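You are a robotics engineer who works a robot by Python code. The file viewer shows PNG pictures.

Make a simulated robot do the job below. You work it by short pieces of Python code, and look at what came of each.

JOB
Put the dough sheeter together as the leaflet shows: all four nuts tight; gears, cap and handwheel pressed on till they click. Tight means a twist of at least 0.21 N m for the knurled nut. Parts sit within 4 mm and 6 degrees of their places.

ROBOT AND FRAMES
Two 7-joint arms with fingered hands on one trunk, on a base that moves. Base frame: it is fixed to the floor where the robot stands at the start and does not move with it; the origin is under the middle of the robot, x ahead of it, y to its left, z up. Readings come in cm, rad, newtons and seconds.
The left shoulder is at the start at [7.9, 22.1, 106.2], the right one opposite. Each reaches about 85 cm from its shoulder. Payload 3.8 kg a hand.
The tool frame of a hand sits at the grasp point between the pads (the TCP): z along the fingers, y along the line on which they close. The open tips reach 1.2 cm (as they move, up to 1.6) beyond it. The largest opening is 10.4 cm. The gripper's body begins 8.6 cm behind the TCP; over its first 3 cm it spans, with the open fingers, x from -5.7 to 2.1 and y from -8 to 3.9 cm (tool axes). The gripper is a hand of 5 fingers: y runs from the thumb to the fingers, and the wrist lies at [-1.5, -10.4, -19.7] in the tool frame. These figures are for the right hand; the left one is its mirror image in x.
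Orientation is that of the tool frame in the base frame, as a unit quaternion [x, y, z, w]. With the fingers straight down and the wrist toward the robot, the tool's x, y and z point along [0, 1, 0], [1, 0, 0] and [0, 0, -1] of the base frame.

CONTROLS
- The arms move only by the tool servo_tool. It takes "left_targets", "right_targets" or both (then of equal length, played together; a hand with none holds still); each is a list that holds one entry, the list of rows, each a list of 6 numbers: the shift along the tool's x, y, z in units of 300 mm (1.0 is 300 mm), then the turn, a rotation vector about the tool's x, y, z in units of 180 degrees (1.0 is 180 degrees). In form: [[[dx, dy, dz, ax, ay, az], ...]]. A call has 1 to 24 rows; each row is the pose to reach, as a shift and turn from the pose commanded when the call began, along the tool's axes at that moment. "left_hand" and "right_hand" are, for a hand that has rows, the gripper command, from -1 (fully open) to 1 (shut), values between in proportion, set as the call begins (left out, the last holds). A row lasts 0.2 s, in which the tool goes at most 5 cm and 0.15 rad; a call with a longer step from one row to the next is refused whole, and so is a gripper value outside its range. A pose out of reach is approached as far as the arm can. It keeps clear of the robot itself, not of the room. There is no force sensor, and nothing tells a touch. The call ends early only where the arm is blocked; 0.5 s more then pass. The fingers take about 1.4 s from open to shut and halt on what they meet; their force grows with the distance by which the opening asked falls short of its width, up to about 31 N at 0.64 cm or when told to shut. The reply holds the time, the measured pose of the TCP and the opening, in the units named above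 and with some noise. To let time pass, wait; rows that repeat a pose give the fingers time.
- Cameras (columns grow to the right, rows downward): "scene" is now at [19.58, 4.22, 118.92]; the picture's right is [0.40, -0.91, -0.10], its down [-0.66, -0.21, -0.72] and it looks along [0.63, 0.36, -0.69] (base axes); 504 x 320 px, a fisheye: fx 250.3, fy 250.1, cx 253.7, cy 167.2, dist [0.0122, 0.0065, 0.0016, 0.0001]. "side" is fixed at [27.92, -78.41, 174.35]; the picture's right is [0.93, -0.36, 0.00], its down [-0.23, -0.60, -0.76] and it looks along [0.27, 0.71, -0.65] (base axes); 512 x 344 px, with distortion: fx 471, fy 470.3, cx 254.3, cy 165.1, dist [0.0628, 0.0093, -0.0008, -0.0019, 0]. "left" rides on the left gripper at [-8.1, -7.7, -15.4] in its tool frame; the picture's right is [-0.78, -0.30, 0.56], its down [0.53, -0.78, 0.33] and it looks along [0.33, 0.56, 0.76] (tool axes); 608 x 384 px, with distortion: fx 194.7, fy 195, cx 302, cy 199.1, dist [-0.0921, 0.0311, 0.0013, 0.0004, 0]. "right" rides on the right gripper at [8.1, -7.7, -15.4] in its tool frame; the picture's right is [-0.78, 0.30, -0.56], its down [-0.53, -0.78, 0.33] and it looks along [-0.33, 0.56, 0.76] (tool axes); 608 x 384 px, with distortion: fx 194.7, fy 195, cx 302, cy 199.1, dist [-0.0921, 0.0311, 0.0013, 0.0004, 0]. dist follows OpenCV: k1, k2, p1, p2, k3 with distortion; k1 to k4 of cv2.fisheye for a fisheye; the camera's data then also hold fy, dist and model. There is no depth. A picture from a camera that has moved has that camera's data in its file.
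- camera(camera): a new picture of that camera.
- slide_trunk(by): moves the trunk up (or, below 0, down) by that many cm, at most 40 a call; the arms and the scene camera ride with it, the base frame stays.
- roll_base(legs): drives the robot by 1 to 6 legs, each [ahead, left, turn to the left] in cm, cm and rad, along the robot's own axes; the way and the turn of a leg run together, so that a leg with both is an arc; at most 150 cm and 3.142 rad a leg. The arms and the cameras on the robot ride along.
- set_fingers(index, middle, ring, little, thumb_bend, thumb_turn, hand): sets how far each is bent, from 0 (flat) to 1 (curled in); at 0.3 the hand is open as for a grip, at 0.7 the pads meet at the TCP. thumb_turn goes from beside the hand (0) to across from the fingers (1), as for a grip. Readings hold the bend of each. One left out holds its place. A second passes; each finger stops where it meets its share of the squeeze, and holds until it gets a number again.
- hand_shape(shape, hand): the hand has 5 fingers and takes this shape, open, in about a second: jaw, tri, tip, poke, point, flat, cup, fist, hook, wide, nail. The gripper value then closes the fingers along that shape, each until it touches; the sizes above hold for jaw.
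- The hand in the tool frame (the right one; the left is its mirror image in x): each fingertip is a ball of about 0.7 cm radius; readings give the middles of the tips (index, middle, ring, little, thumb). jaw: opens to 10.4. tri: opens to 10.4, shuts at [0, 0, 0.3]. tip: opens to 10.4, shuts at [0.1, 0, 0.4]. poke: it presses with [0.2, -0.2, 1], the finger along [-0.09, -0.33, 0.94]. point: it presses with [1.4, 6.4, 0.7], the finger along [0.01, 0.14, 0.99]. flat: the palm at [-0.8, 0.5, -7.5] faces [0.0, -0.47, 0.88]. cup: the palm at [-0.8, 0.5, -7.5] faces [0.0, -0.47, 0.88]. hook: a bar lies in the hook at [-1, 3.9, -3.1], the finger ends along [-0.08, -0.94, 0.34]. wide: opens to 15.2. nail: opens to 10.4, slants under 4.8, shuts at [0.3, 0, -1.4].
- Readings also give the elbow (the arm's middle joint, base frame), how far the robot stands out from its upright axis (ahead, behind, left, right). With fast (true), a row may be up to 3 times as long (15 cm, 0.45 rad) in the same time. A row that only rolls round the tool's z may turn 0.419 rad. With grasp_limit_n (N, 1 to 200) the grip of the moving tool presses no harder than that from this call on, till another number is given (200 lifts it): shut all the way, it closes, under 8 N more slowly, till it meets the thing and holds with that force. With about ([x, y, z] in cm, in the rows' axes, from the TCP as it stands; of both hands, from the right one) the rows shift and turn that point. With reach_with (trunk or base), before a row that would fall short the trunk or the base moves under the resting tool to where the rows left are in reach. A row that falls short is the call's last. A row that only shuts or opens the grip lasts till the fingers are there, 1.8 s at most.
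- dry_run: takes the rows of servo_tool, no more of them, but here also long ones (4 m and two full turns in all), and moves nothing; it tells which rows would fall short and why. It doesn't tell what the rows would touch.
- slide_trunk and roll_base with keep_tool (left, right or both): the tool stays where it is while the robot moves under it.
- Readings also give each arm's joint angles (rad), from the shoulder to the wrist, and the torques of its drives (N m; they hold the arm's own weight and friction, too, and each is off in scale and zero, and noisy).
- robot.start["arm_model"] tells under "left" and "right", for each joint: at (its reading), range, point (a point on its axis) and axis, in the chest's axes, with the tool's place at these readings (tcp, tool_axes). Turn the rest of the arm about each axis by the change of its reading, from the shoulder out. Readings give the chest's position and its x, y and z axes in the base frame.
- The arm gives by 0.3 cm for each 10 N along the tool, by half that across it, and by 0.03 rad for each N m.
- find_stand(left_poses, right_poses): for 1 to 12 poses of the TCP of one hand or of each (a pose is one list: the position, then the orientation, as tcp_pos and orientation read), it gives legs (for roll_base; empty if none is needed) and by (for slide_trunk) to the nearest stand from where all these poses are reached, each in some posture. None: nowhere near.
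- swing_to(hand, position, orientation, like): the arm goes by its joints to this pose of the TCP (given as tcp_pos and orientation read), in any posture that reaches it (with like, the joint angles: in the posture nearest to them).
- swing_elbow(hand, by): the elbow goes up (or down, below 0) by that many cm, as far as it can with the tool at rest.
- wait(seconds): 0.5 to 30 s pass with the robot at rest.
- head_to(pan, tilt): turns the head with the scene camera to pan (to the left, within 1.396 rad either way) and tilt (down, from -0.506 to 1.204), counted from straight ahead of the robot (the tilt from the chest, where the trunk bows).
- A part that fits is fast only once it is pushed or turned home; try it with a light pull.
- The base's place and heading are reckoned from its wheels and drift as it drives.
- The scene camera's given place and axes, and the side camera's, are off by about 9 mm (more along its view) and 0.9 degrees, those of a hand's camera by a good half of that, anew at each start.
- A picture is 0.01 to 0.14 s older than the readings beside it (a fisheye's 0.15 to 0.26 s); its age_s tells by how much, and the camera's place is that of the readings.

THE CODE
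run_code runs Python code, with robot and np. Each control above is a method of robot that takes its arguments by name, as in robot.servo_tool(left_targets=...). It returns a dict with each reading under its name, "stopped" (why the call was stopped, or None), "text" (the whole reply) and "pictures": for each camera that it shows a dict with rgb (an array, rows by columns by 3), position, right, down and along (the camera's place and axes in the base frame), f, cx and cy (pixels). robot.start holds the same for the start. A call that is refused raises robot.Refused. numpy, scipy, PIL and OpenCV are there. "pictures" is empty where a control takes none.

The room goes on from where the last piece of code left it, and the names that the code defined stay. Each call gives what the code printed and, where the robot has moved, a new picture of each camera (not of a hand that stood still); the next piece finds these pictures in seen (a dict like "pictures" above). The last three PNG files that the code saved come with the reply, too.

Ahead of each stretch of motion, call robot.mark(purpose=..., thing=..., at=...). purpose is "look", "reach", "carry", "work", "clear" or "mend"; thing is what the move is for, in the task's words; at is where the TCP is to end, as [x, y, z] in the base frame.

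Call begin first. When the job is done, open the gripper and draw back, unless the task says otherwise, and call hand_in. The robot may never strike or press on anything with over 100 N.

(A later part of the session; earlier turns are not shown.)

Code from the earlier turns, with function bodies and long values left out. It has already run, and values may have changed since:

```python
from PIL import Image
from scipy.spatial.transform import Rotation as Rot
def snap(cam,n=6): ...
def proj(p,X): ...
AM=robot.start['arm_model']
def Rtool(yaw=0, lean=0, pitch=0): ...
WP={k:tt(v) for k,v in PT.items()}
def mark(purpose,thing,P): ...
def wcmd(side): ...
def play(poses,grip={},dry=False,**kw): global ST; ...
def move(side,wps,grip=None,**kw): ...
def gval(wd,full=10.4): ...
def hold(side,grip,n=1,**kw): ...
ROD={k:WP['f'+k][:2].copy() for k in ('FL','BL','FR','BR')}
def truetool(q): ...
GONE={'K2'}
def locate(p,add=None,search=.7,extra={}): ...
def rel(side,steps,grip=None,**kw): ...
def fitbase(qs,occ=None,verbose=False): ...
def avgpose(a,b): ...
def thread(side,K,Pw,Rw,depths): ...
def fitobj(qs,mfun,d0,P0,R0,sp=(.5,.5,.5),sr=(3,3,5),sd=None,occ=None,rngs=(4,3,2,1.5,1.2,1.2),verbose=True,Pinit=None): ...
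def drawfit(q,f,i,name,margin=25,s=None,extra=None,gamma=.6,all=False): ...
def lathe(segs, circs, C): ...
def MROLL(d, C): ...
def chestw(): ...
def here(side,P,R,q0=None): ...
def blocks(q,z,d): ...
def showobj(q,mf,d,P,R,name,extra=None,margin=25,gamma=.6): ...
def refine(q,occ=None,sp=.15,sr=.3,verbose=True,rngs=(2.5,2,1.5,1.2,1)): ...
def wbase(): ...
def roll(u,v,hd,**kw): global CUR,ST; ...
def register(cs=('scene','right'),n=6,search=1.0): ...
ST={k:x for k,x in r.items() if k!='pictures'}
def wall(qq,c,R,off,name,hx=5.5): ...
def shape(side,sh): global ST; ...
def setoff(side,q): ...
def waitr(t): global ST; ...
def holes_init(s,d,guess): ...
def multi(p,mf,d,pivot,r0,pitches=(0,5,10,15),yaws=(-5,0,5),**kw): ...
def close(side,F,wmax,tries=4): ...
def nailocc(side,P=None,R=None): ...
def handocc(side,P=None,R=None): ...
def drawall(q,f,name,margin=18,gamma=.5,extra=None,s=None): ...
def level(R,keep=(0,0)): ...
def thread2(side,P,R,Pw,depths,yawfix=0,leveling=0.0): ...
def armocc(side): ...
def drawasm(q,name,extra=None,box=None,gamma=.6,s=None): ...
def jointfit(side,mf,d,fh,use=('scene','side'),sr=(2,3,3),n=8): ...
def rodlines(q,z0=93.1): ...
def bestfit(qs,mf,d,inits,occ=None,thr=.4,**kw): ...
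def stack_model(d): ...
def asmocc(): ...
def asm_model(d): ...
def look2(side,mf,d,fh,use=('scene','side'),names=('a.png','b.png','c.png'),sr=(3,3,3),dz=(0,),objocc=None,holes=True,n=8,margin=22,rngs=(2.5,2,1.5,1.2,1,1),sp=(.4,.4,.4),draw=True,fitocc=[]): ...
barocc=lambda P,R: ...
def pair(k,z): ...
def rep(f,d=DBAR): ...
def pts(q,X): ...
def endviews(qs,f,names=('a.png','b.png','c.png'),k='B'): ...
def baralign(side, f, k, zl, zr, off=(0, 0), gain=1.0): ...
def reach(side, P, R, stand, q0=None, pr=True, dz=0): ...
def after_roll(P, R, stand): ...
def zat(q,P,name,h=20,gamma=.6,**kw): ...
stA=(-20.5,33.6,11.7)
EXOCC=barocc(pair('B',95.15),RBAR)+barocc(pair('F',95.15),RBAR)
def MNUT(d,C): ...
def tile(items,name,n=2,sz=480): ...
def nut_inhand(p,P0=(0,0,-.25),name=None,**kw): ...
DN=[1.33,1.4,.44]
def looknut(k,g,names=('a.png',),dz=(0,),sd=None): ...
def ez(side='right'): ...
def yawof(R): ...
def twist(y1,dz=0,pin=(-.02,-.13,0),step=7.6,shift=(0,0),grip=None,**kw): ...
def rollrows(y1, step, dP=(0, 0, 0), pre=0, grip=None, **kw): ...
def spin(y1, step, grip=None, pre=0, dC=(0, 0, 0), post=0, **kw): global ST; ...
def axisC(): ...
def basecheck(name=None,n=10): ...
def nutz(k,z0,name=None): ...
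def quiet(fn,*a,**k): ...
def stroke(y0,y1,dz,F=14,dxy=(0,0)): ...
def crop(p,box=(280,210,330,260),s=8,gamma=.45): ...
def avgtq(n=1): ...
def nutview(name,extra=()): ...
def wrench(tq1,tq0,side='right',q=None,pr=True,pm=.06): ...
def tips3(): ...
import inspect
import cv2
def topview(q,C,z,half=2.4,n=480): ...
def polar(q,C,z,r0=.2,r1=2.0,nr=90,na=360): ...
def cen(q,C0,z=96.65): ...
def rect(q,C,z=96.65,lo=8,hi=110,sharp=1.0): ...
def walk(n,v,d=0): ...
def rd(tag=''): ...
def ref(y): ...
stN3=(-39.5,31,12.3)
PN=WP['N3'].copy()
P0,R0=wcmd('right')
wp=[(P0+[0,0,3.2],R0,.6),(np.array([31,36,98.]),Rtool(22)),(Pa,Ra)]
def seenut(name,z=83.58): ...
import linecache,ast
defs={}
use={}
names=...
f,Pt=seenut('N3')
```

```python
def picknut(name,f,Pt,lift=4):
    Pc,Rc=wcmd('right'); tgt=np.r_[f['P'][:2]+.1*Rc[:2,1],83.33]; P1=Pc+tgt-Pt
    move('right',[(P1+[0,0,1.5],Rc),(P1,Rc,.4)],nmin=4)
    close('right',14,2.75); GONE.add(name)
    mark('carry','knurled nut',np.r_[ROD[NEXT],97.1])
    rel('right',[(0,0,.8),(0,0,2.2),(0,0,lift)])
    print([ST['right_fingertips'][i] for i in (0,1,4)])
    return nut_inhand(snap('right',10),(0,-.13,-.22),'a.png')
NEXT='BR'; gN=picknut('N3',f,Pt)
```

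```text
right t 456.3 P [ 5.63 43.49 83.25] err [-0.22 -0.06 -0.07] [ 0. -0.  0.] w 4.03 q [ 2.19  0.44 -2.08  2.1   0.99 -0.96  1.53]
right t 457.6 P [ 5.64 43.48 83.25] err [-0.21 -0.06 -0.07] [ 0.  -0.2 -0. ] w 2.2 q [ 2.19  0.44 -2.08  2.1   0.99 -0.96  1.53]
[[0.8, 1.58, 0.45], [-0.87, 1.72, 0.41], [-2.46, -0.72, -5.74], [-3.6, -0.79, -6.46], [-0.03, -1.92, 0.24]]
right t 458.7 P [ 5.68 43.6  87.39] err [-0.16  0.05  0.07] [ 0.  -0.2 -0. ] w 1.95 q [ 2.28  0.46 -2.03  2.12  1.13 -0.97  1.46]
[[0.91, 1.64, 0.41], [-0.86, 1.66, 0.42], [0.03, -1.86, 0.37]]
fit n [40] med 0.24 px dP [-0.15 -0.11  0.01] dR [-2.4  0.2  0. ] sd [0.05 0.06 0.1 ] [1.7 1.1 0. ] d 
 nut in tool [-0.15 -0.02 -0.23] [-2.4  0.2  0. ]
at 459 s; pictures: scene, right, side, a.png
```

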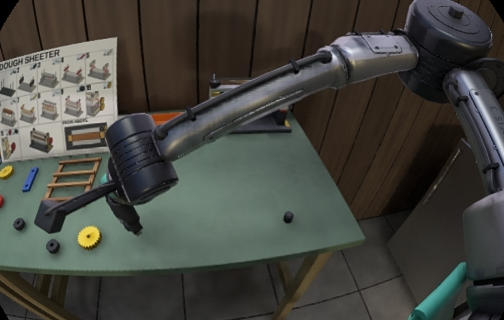

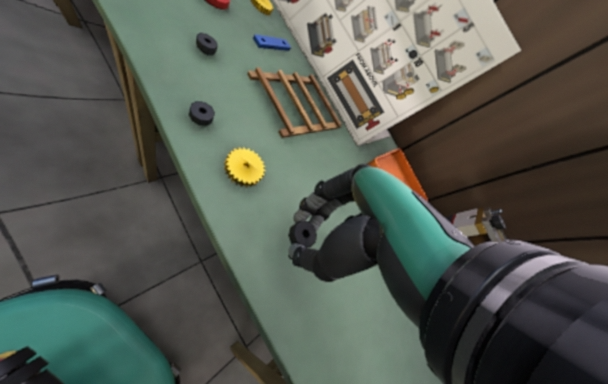

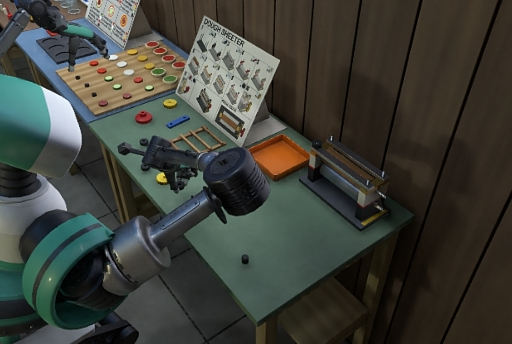

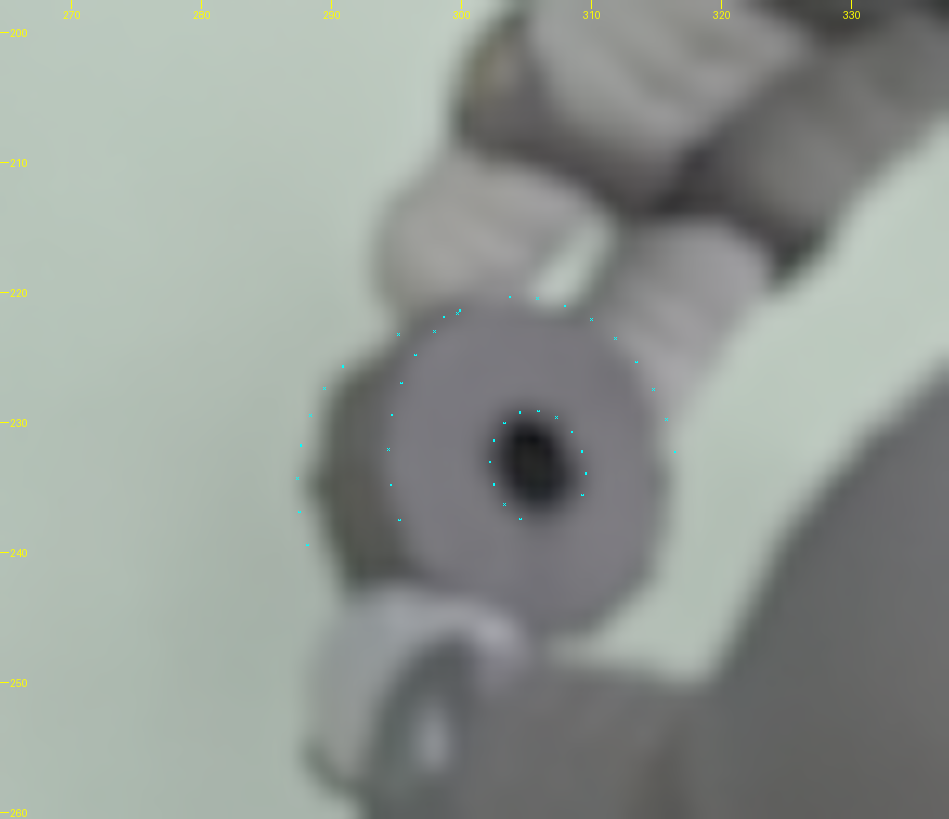

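```python
print(stA)
def tonut(k,yaw=92,z=99.3,via=None,dry=False,stand=None):
    stand=stand or stA
    Ph=np.r_[ROD[k],z]; Rh=Rtool(yaw); reach('right',Ph-[0,0,3],Rh,stand)
    Pa,Ra=after_roll(Ph,Rh,stand); P0,R0=wcmd('right')
    wp=[(P0*.7+Pa*.3+[0,0,4.5],Rtool(yawof(R0)*.75+.25*yawof(Ra))),(Pa,Ra)]
    move('right',wp,dry=dry)
    if not dry: roll(*stand); S,q=register(n=8,search=1.5); setoff('right',q['right'])
tonut('BR',dry=True)
```

```text
(-20.5, 33.6, 11.7)
(-20.5, 33.6, 11.7) [45.8  7.4 96.3] err 0.0 0.0 d 59 [ 1.8   0.91 -1.25  0.82  2.   -1.73 -1.38] elbow [ 16.  -3. 109.]
every row is in reach
right fingertips at the last pose, as now bent (base frame): [[72.9, -10.4, 98.9], [74.7, -9.9, 98.9], [76.9, -11.5, 105.8], [78.0, -11.0, 106.3], [74.9, -13.4, 99.0]]
at 459 s; pictures: scene, side
```

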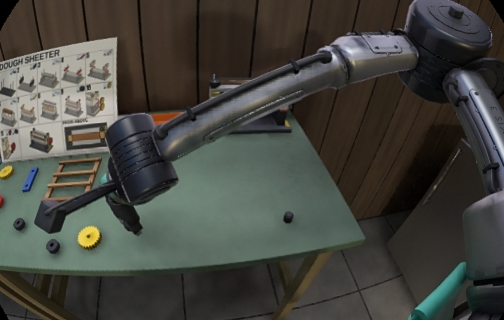

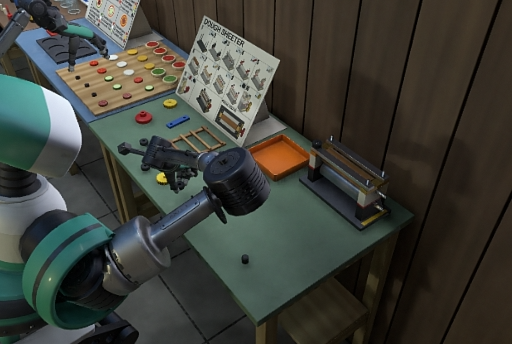

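```python
print(np.round(AM['right']['range'],2).tolist())
for k in ('BR','FR','BL'):
    q0=None
    for y in (105,95,85,50,0,-40,-62,-80):
        q0,ep,er=reach('right',np.r_[ROD[k],96.6],Rtool(y),stA,q0=q0)
    print()
```

```text
[[-1.15, 2.97], [-0.4, 2.57], [-2.57, 2.57], [0.03, 2.51], [-2.86, 2.86], [-2.01, 2.01], [-3.0, 3.0]]
(-20.5, 33.6, 11.7) [45.8  7.4 96.6] err 0.0 0.0 d 61 [ 1.86  0.76 -1.3   0.56  1.99 -1.9  -1.66] elbow [ 18.   1. 110.]
(-20.5, 33.6, 11.7) [45.8  7.4 96.6] err 0.0 0.0 d 60 [ 1.8   0.87 -1.21  0.77  1.97 -1.78 -1.43] elbow [ 16.  -2. 109.]
(-20.5, 33.6, 11.7) [45.8  7.4 96.6] err 0.0 0.0 d 58 [ 1.73  0.96 -1.14  0.93  1.94 -1.67 -1.23] elbow [ 15.  -4. 108.]
(-20.5, 33.6, 11.7) [45.8  7.4 96.6] err 0.0 0.0 d 52 [ 1.59  1.19 -1.05  1.37  1.75 -1.32 -0.52] elbow [ 10.  -9. 107.]
(-20.5, 33.6, 11.7) [45.8  7.4 96.6] err 0.0 0.0 d 45 [ 1.65  1.26 -1.16  1.7   1.18 -1.32  0.63] elbow [  8. -10. 107.]
(-20.5, 33.6, 11.7) [45.8  7.4 96.6] err 0.0 0.0 d 46 [ 1.9   1.11 -1.47  1.66  0.99 -1.67  1.38] elbow [ 12.  -7. 110.]
(-20.5, 33.6, 11.7) [45.8  7.4 96.6] err 0.0 0.0 d 49 [ 2.08  0.97 -1.72  1.53  1.09 -1.81  1.73] elbow [ 14.  -4. 113.]
(-20.5, 33.6, 11.7) [45.8  7.4 96.6] err 0.0 0.0 d 52 [ 2.16  0.84 -1.88  1.36  1.23 -1.9   1.99] elbow [ 16.  -1. 115.]

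(-20.5, 33.6, 11.7) [40.2  7.4 96.6] err 0.0 0.0 d 56 [ 1.82  1.07 -1.33  1.1   2.12 -1.78 -1.45] elbow [ 13.  -7. 109.]
(-20.5, 33.6, 11.7) [40.2  7.4 96.6] err 0.0 0.0 d 54 [ 1.72  1.13 -1.19  1.21  2.07 -1.69 -1.27] elbow [ 11.  -8. 108.]
(-20.5, 33.6, 11.7) [40.2  7.4 96.6] err 0.0 0.0 d 53 [ 1.63  1.19 -1.09  1.31  2.02 -1.6  -1.1 ] elbow [ 10.  -9. 107.]
(-20.5, 33.6, 11.7) [40.2  7.4 96.6] err 0.0 0.0 d 47 [ 1.52  1.39 -1.02  1.65  1.81 -1.26 -0.43] elbow [  5. -12. 107.]
(-20.5, 33.6, 11.7) [40.2  7.4 96.6] err 0.0 0.0 d 40 [ 1.55  1.42 -1.06  1.94  1.21 -1.34  0.72] elbow [  4. -13. 108.]
(-20.5, 33.6, 11.7) [40.2  7.4 96.6] err 0.0 0.0 d 41 [ 1.89  1.24 -1.43  1.91  1.02 -1.74  1.46] elbow [  9. -10. 109.]
(-20.5, 33.6, 11.7) [40.2  7.4 96.6] err 0.0 0.0 d 43 [ 2.13  1.11 -1.73  1.79  1.12 -1.89  1.84] elbow [ 11.  -8. 113.]
(-20.5, 33.6, 11.7) [40.2  7.4 96.6] err 0.0 0.0 d 46 [ 2.24  0.98 -1.91  1.65  1.28 -1.97  2.12] elbow [ 13.  -5. 115.]

(-20.5, 33.6, 11.7) [45.7 26.5 96.6] err 0.0 0.0 d 59 [ 1.79  0.57 -1.21  0.84  1.96 -1.67 -1.28] elbow [ 20.   6. 109.]
(-20.5, 33.6, 11.7) [45.7 26.5 96.6] err 0.0 0.0 d 57 [ 1.72  0.65 -1.13  1.    1.88 -1.58 -1.07] elbow [ 19.   4. 107.]
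(-20.5, 33.6, 11.7) [45.7 26.5 96.6] err 0.0 0.0 d 56 [ 1.68  0.72 -1.09  1.13  1.81 -1.48 -0.86] elbow [ 18.   2. 107.]
(-20.5, 33.6, 11.7) [45.7 26.5 96.6] err 0.0 0.0 d 50 [ 1.66  0.88 -1.14  1.49  1.51 -1.25 -0.09] elbow [ 16.  -3. 106.]
(-20.5, 33.6, 11.7) [45.7 26.5 96.6] err 0.0 0.0 d 46 [ 1.85  0.84 -1.4   1.67  1.07 -1.44  1.03] elbow [ 17.  -1. 109.]
(-20.5, 33.6, 11.7) [45.7 26.5 96.6] err 0.0 0.0 d 50 [ 2.09  0.61 -1.74  1.49  1.17 -1.71  1.72] elbow [ 18.   5. 115.]
(-20.5, 33.6, 11.7) [45.7 26.5 96.6] err 0.0 0.0 d 53 [ 2.17  0.44 -1.9   1.28  1.36 -1.82  2.01] elbow [ 19.   9. 117.]
(-20.5, 33.6, 11.7) [45.7 26.5 96.6] err 0.0 0.0 d 56 [ 2.17  0.31 -1.98  1.06  1.51 -1.91  2.2 ] elbow [ 19.  13. 117.]
at 459 s; pictures: none, as the robot has not moved
```

```python
tonut('BR',yaw=88)
K=looknut('BR',gN)
```

```text
(-20.5, 33.6, 11.7) [45.8  7.4 96.3] err 0.0 0.0 d 59 [ 1.78  0.95 -1.24  0.89  2.   -1.68 -1.3 ] elbow [ 15.  -4. 109.]
right t 462.3 P [27.16  5.21 99.22] err [-0.06 -0.02 -0.08] [ 0.3 -0.3  0.3] w 2.07 q [ 2.15  0.93 -1.86  0.86  2.37 -1.59 -1.38]
roll [18.92 -1.28 -0.01] None -> [-20.9  33.5] 11.8
stand shift [ 0.058 -0.05   0.002] {'scene': 2, 'right': 2}
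 pnp scene 3 med 0.08 max 0.2 [-0.01  0.03  0.  ] [ 1.5 -0.6 -1.4]
 pnp right 2 med 0.04 max 0.1 [ 0.01 -0.01 -0.01] [-0.9 -0.  -0.4]
 off [-0.05  0.3   0.  ] [ 0.05 -0.15  0.01]
 pnp right 2 med 0.04 max 0.1 [ 0.01 -0.01 -0.01] [-0.9 -0.  -0.3]
 pnp scene 3 med 0.08 max 0.2 [-0.01  0.03  0.  ] [ 1.5 -0.6 -1.4]
 pnp side 5 med 0.12 max 0.2 [0. 0. 0.] [ 0. -0. -0.]
 true-cmd [-0.08  0.13  0.11] [-0.14 -0.57  0.07]
fit n [20] med 0.21 px dP [-0.07 -0.1   0.  ] dR [-1.3  1.7 -0. ] sd [0.06 0.07 0.1 ] [2.5 2.2 0. ] d 
 nut in tool [-0.22  0.07 -0.23] [-1.3  1.7 -0. ]
scores [13]
 hand: off [-0.19  0.03] top 99.59 | joint: off [-0.09  0.09] top 99.71 tilt [0.1 0.1] in tool [-0.31  0.14 -0.34] [1.33 1.4  0.44]
at 465 s; pictures: scene, right, left, side, a.png
```

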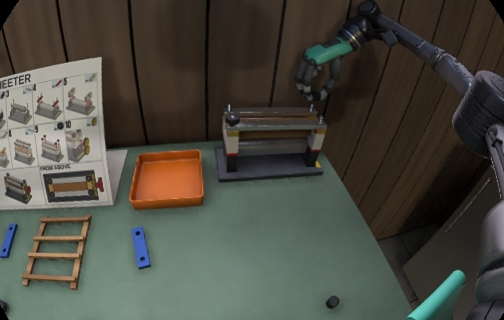

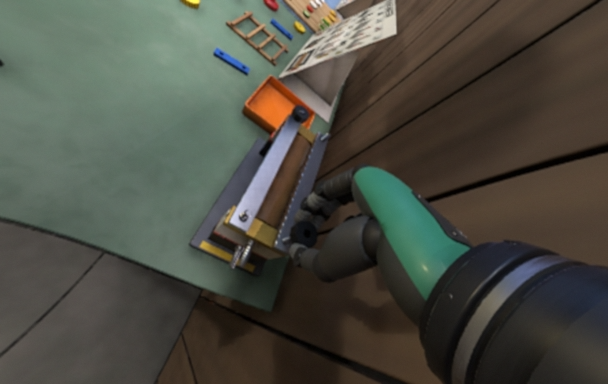

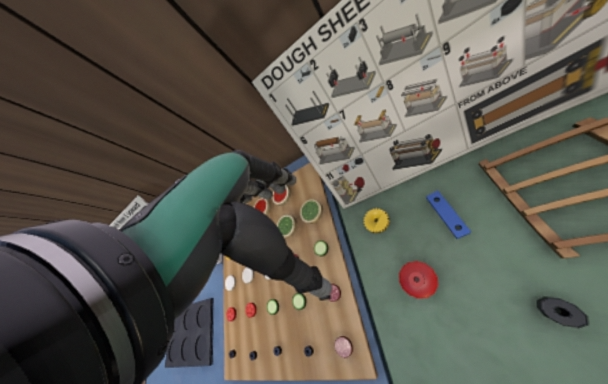

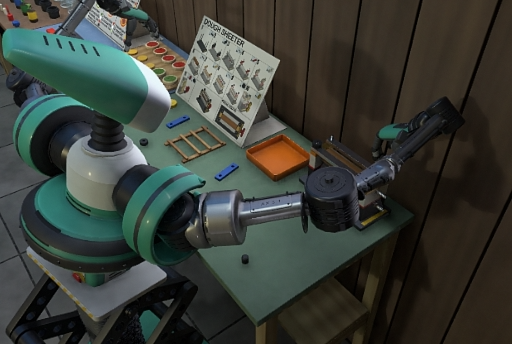

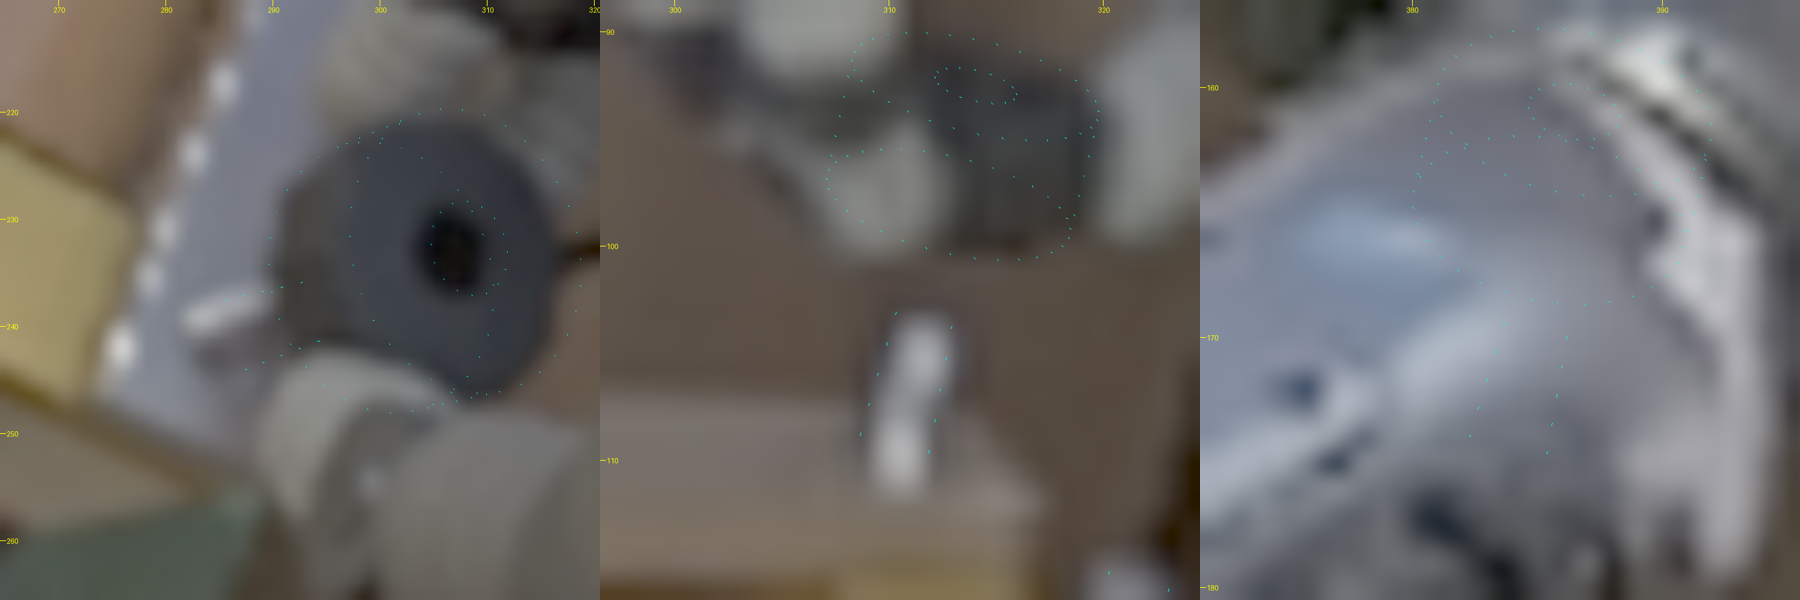

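```python
def nutpts(q,P):
    a=np.radians(np.arange(0,360,4)); X=np.vstack([np.c_[P[0]+1.33*np.cos(a),P[1]+1.33*np.sin(a),np.full(len(a),P[2]-h)] for h in (0,1.4)]); return X
def ballpts(q,C,r=.7):
    d=C-q['position']; d/=np.linalg.norm(d); e1=np.cross(d,[0,0,1]); e1/=np.linalg.norm(e1); e2=np.cross(d,e1); a=np.radians(np.arange(0,360,8))
    return C+r*(np.outer(np.cos(a),e1)+np.outer(np.sin(a),e2))
def lin_zoom(q,P,h,sets,sz=800,lo=0,hi=None,g=1.0):
    c=proj(q,np.array(P,float))[0]; gx=np.linspace(-h,h,sz); X,Y=np.meshgrid(c[0]+gx,c[1]+gx)
    im=cv2.remap(q['f32'].astype(np.float32),X.astype(np.float32),Y.astype(np.float32),cv2.INTER_CUBIC)
    im=np.clip(im,0,None); hi=hi or np.percentile(im,90); im=(np.clip((im-lo)/(hi-lo),0,1)**g*255).astype(np.uint8).copy()
    for Xs,col in sets:
        for x_,y_ in (proj(q,Xs)-c+h)/(2*h)*(sz-1): cv2.circle(im,(int(round(x_)),int(round(y_))),1,col,-1)
    return im
def rodpts(k,z0=95.22,z1=96.95,r=.33):
    zs=np.linspace(z0,z1,14); a=np.radians(np.arange(0,360,15))
    return np.vstack([np.c_[np.full(14,ROD[k][0]),np.full(14,ROD[k][1]),zs]]+[np.c_[ROD[k][0]+r*np.cos(a),ROD[k][1]+r*np.sin(a),np.full(len(a),z)] for z in (z0,z1)])
qr,qs_=K['qs'][:2]; Pt,Rtt=K['Pt'],K['Rt']; Pn=Pt+Rtt@np.array([-.09,-.08,-.35]); print(Pt.round(2),(Pn-np.r_[ROD['BR'],0]).round(2))
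tp=[Pt+Rtt@np.array(ST['right_fingertips'][i]) for i in (0,1,4)]
i1=lin_zoom(qs_,np.r_[ROD['BR'],98],15,[(nutpts(qs_,Pn),(0,255,255)),(rodpts('BR'),(255,255,0))]+[(ballpts(qs_,t_),(255,0,255)) for t_ in tp],g=1.3)
i2=lin_zoom(qr,np.r_[ROD['BR'],98],26,[(nutpts(qr,Pn),(0,255,255)),(rodpts('BR'),(255,255,0))]+[(ballpts(qr,t_),(255,0,255)) for t_ in tp],g=1.3)
Image.fromarray(np.hstack([i1,i2])).save('a.png')
i3=lin_zoom(qs_,np.r_[ROD['FL'],96.5],15,[(nutpts(qs_,np.r_[ROD['FL'],96.65]),(0,255,255)),(rodpts('BL'),(255,255,0))],g=1.3)
i4=lin_zoom(qr,np.r_[ROD['FR'],96],26,[(rodpts('FR'),(255,255,0))],g=1.3)
Image.fromarray(np.hstack([i3,i4])).save('b.png')
```

```text
[45.4   7.38 99.36] [-0.32 -0.12 99.71]
at 465 s; pictures: a.png, b.png
```

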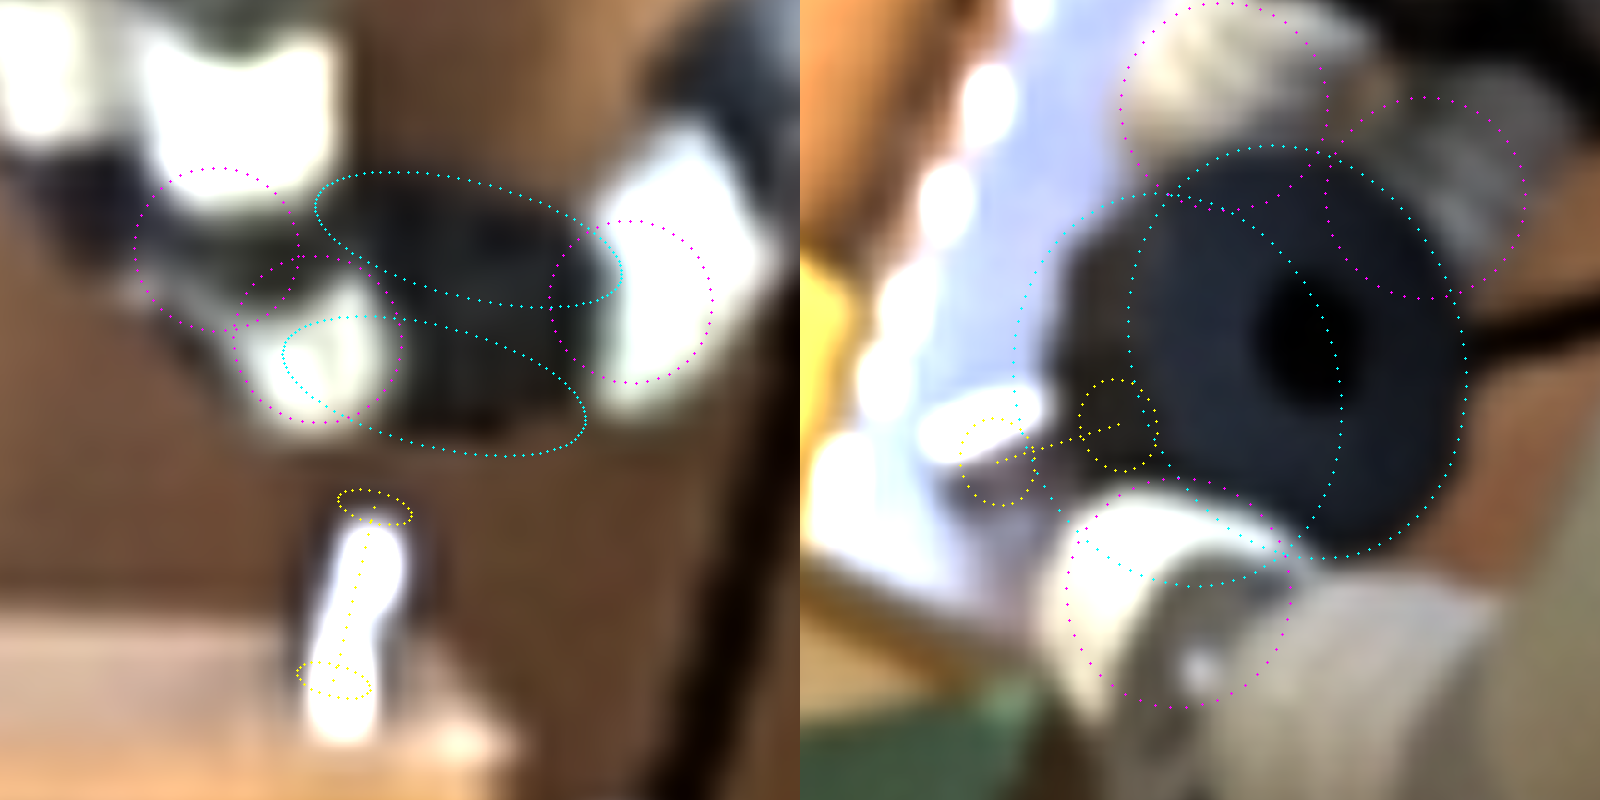

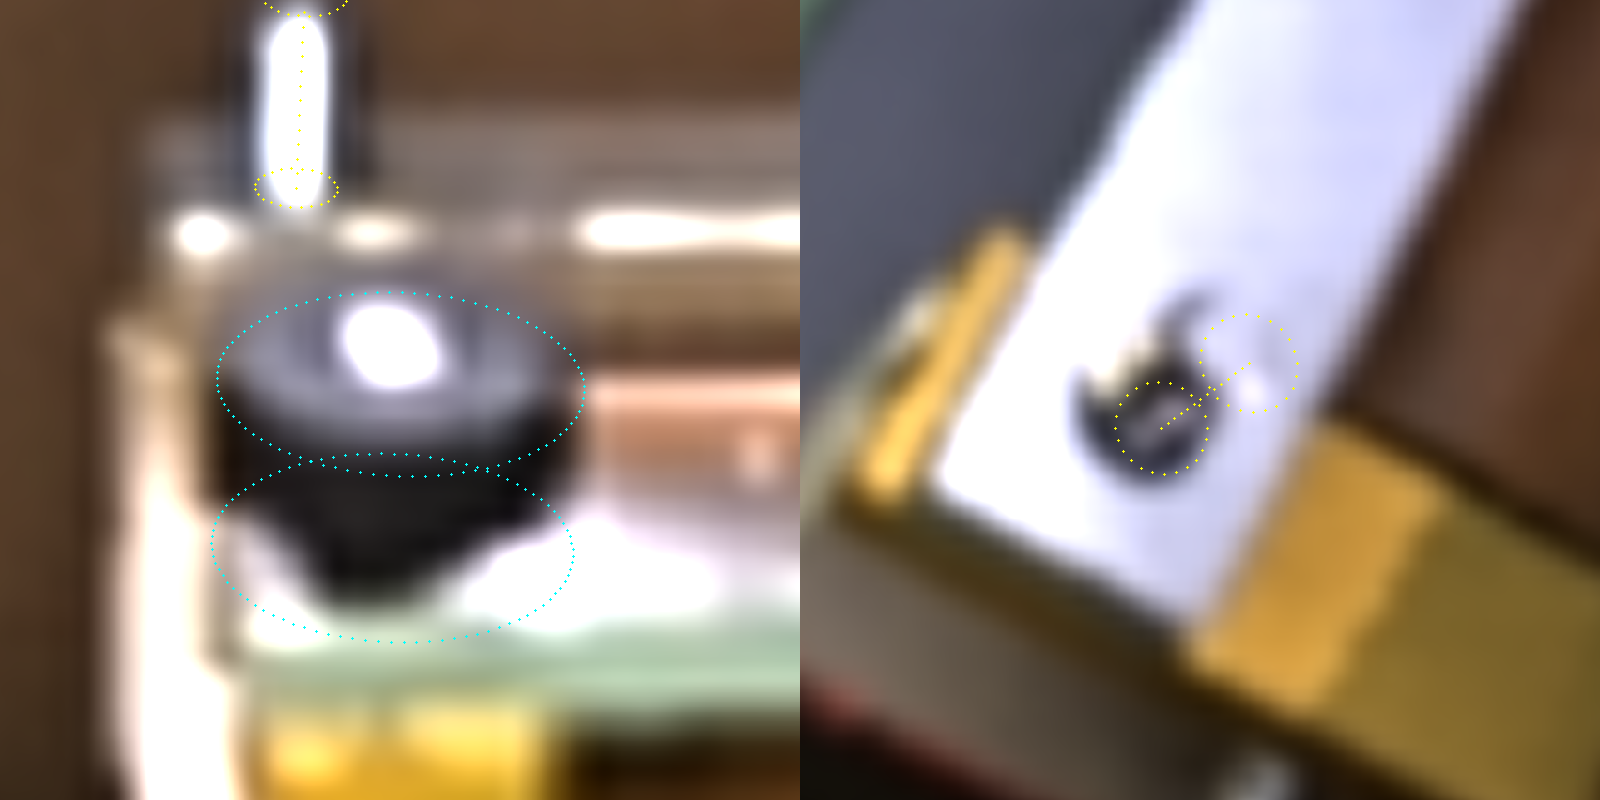

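```python
gN=dict(P=np.array([-.09,-.06,-.35]))
rel('right',[(.28,.08,-.5),(.28,.08,-1.05)])
def looknut2(k,gP,name='a.png',z=97.6):
    S={c:snap(c,10) for c in ('right','scene')}; q={c:quiet(locate,S[c]) for c in S}
    Pt,Rtt=truetool(q['right']); ho=handocc('right',Pt,Rtt); Pn=Pt+Rtt@gP
    oc=asmocc()+ho+EXOCC+[(Pn-[0,0,.7],Pn-[0,0,.71],1.6)]
    qs=[refine(q[c],oc+(armocc('right') if c!='right' else []),sp=.15,sr=.15 if c!='right' else .25,verbose=False) for c in S]
    Pt,Rtt=truetool(qs[0]); Pc,Rc=wcmd('right'); Pn=Pt+Rtt@gP
    print(' true-cmd',(Pt-Pc).round(2),np.degrees(Rot.from_matrix(Rtt@Rc.T).as_rotvec()).round(2),'nut off',(Pn-np.r_[ROD[k],0]).round(2))
    tp=[Pt+Rtt@np.array(ST['right_fingertips'][i]) for i in (0,1,4)]
    ims=[lin_zoom(q_,np.r_[ROD[k],z],h,[(nutpts(q_,Pn),(0,255,255)),(rodpts(k),(255,255,0))]+[(ballpts(q_,t_),(255,0,255)) for t_ in tp],g=1.1,sz=700) for q_,h in zip(qs[::-1],(15,26))]
    Image.fromarray(np.hstack(ims)).save(name); return dict(S=S,qs=qs,Pt=Pt,Rt=Rtt,Pn=Pn)
K=looknut2('BR',gN['P']); t0=rd()
```

```text
right t 465.7 P [45.51  7.57 98.3 ] err [-0.25  0.23  0.1 ] [ 0. -0.  0.] w 2.08 q [ 2.13  0.93 -1.86  0.86  2.37 -1.57 -1.38]
 true-cmd [-0.16  0.25  0.19] [-0.1  -0.53  0.1 ] nut off [-0.12  0.1  98.74]
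 465.7 y  88 z98.20 e[ 0.26  0.23 -0.1 ] w2.08 (0.72 1.49 0.29) (-1.00 1.77 0.31) (-0.07 -1.73 0.15) [17.35, -2.74, 8.05, -1.37, 0.87, 0.17, 0.0]
at 466 s; pictures: scene, right, side, a.png
```

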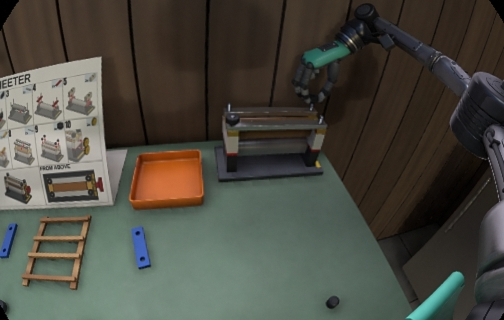

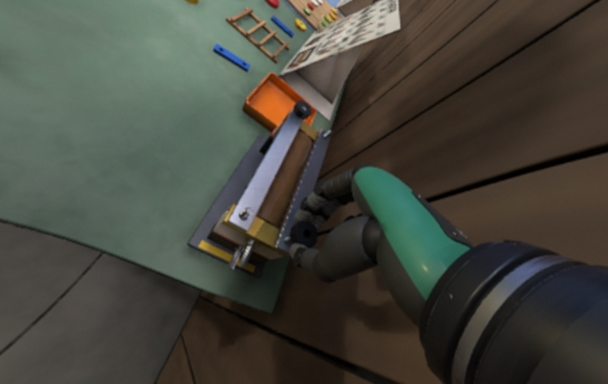

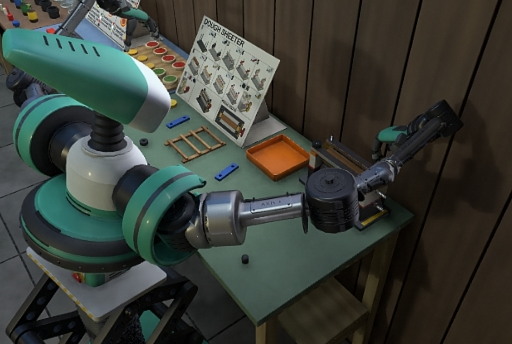

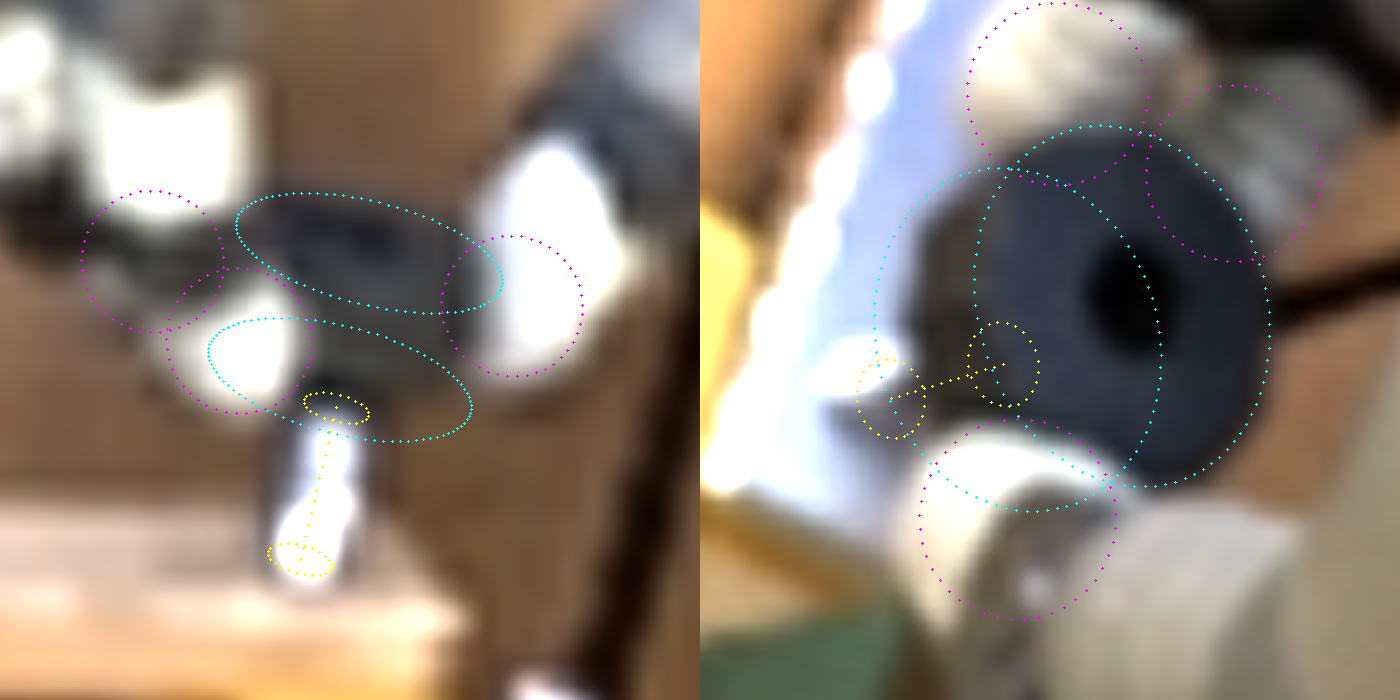

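```python
rel('right',[(.03,-.13,-.3),(.03,-.13,-.6),(.03,-.13,-.9)]); t1=rd(); wrench(t1,t0)
K=looknut2('BR',gN['P'])
```

```text
right t 466.6 P [45.52  7.56 97.84] err [-0.28  0.35  0.54] [ 0.3 -0.3 -0.1] w 1.87 q [ 2.12  0.93 -1.85  0.86  2.37 -1.57 -1.39]
 466.6 y  88 z97.30 e[ 0.28  0.34 -0.54] w1.87 (0.77 1.24 0.29) (-0.84 1.52 0.30) (-0.14 -1.63 0.18) [11.81, -1.52, 4.67, -0.84, -0.23, -0.53, -0.12]
  tool F [ 2.3 -1.3  9.7] twist cw -0.12 +- 0.06 res [-0.4  0.2  0.2 -0.3  0.3 -0.  -0. ]
 true-cmd [-0.15  0.3   0.77] [ 0.05 -0.82 -0.1 ] nut off [-0.09  0.03 98.42]
at 467 s; pictures: scene, right, side, a.png
```

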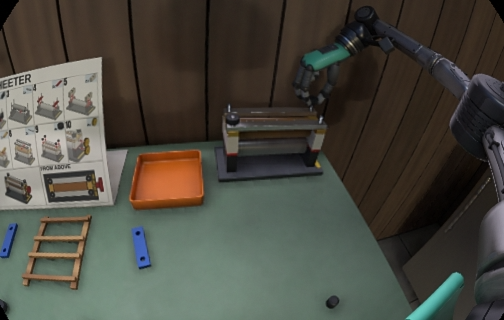

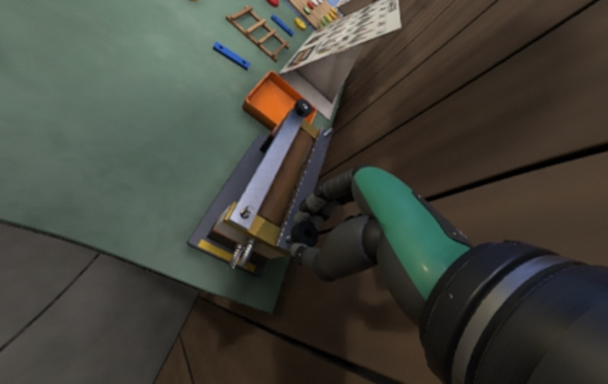

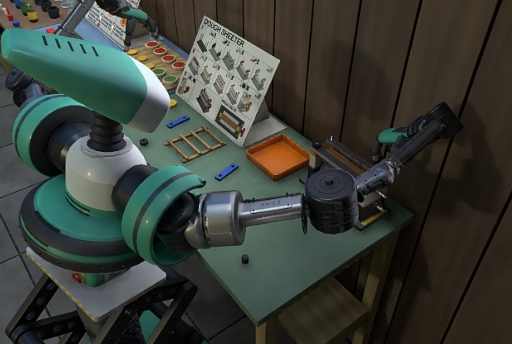

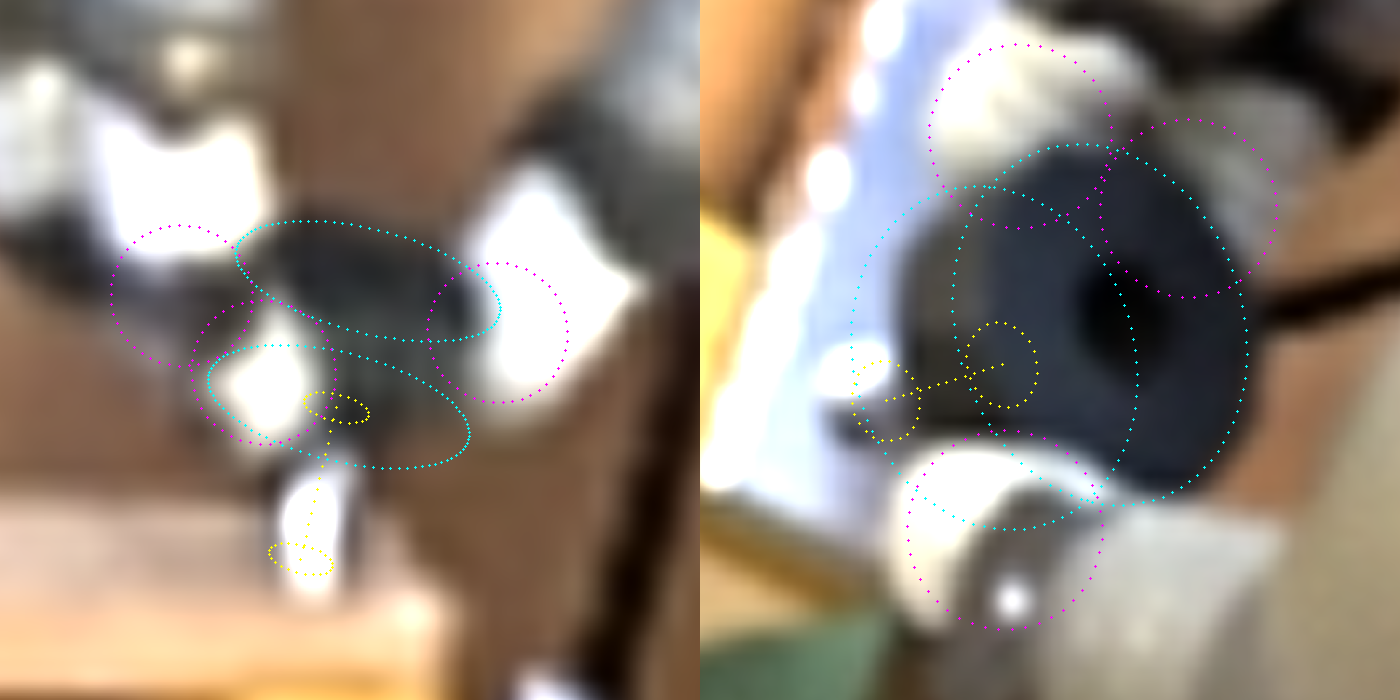

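```python
mark('carry','second knurled nut',np.r_[ROD['BR'],97.1])
def feel(pts_,dz=.15,tq0=None,thr=.24):
    P0,R0=wcmd('right')
    for d in pts_:
        quiet(play,{'right':[(P0+np.r_[d,dz],R0)]*2}); t_=rd(str(d)); x_=wrench(t_,tq0)
        if ez()[2]<thr and x_[2]<3.5: return True
    return False
print(feel([(-.05,-.22),(-.24,-.08)],tq0=t0))
K=looknut2('BR',gN['P'])
```

```text
(-0.05, -0.22) 467.2 y  88 z97.45 e[0.3  0.36 0.03] w1.75 (0.94 1.42 0.39) (-0.84 1.52 0.30) (0.02 -1.56 0.21) [17.14, -0.65, 6.9, -2.34, -0.01, -0.06, -0.05]
  tool F [ 0.2 -4.2  0.6] twist cw -0.00 +- 0.06 res [ 0.4  0.  -0.4  0.4 -0.1  0.1  0. ]
True
 true-cmd [-0.14  0.35  0.19] [ 0.1  -0.7   0.19] nut off [-0.13 -0.15 97.99]
at 467 s; pictures: scene, right, side, a.png
```

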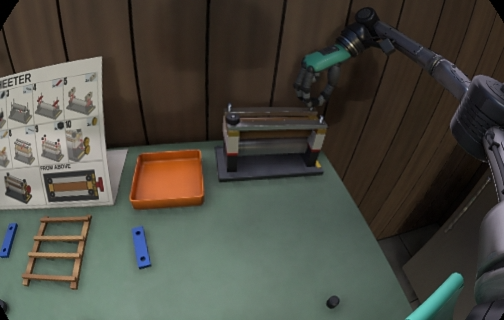

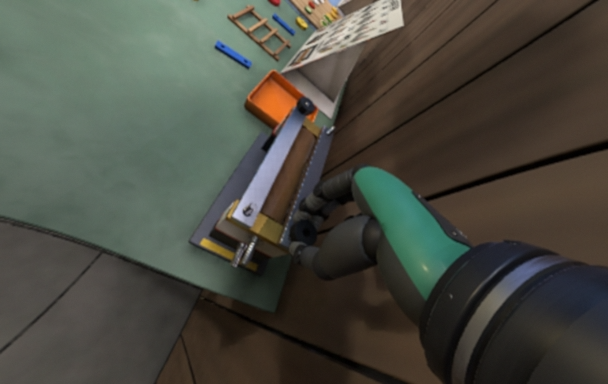

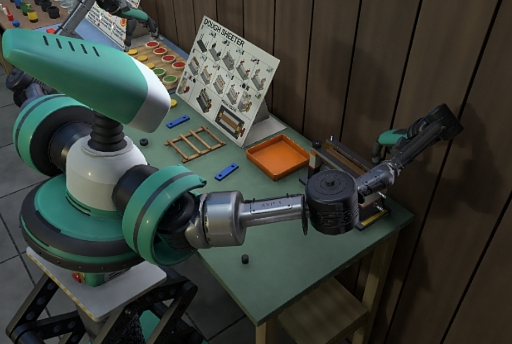

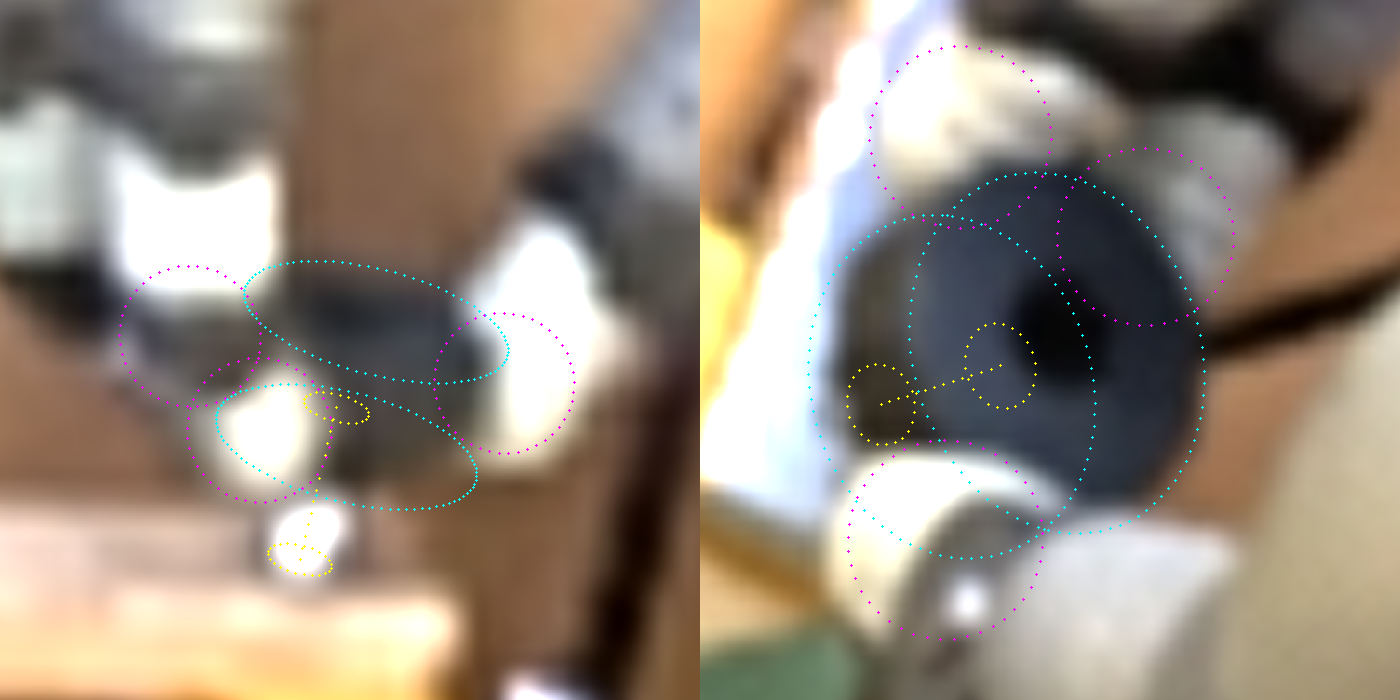

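```python
PIN=np.array([-.05,.12,0]); Cc=np.array([45.83,7.29]); P0,R0=wcmd('right')
Pn=np.r_[Cc,0]-R0@PIN; print(P0.round(2),Pn.round(2))
quiet(play,{'right':[(np.r_[Pn[:2],z],R0) for z in (97.15,96.9,96.7)]}); t2=rd(); wrench(t2,t0)
```

```text
[45.74  6.98 97.45] [45.78  7.17 -0.  ]
 467.9 y  88 z96.70 e[ 0.29  0.3  -0.15] w1.75 (0.94 1.42 0.39) (-0.84 1.52 0.30) (0.13 -1.65 0.17) [15.47, -1.16, 6.79, -1.94, 0.03, 0.19, -0.16]
  tool F [-0.9 -2.6  3.3] twist cw -0.08 +- 0.06 res [-0.3  0.5  0.4  0.1  0.2  0.1 -0. ]
at 468 s; pictures: scene, right, side
```

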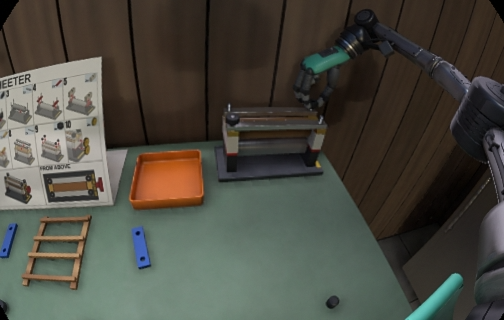

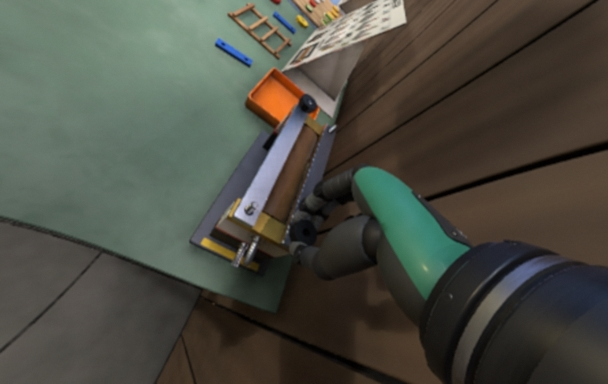

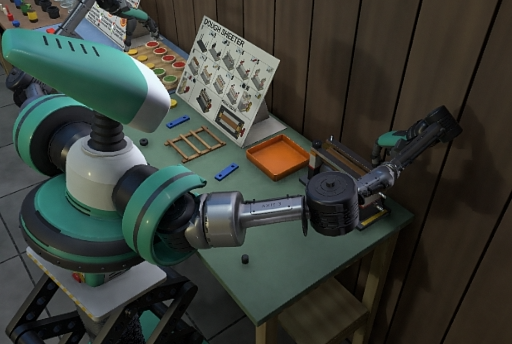

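```python
mark('work','back-right knurled nut',np.r_[ROD['BR'],96.5])
quiet(spin,-60,12,pre=1,dC=[0,0,-.1]); a=rd()
quiet(hold,'right',gval(3.8)); tend=rd(); wrench(a,tend)
K=looknut2('BR',np.array([-.05,0,-.45]),z=96.8)
fa=nut_inhand(K['S']['right'],(0,-.05,-.45)); print((K['Pt']+K['Rt']@fa['P']-np.r_[ROD['BR'],0]).round(2))
```

```text
471.6 y -60 z96.60 e[-0.24 -0.23 -0.26] w1.84 (0.83 1.38 0.32) (-0.93 1.39 0.31) (0.01 -1.73 0.16) [14.18, -4.54, 8.08, -3.21, -0.53, 0.37, 0.05]
 473.1 y -60 z96.60 e[-0.04 -0.36  0.1 ] w3.59 (0.93 2.61 0.41) (-0.84 2.62 0.42) (0.00 -2.69 0.25) [16.37, -4.03, 8.83, -3.17, -0.61, -0.21, -0.06]
  tool F [3.1 1.  4.2] twist cw 0.04 +- 0.06 res [-0.6 -0.8  0.3 -0.4 -0.1 -0.3 -0. ]
 true-cmd [ 0.04  0.13 -0.14] [ 0.21 -0.43  0.36] nut off [-0.    0.1  96.91]
fit n [24] med 0.31 px dP [ 0.09  0.29 -0.05] dR [-1.9  3.6  0. ] sd [0.05 0.06 0.11] [2.2 1.8 0. ] d 
 nut in tool [ 0.09 -0.34 -0.4 ] [-1.9  3.6  0. ]
[-0.05  0.47 96.86]
at 473 s; pictures: scene, right, side, a.png
```

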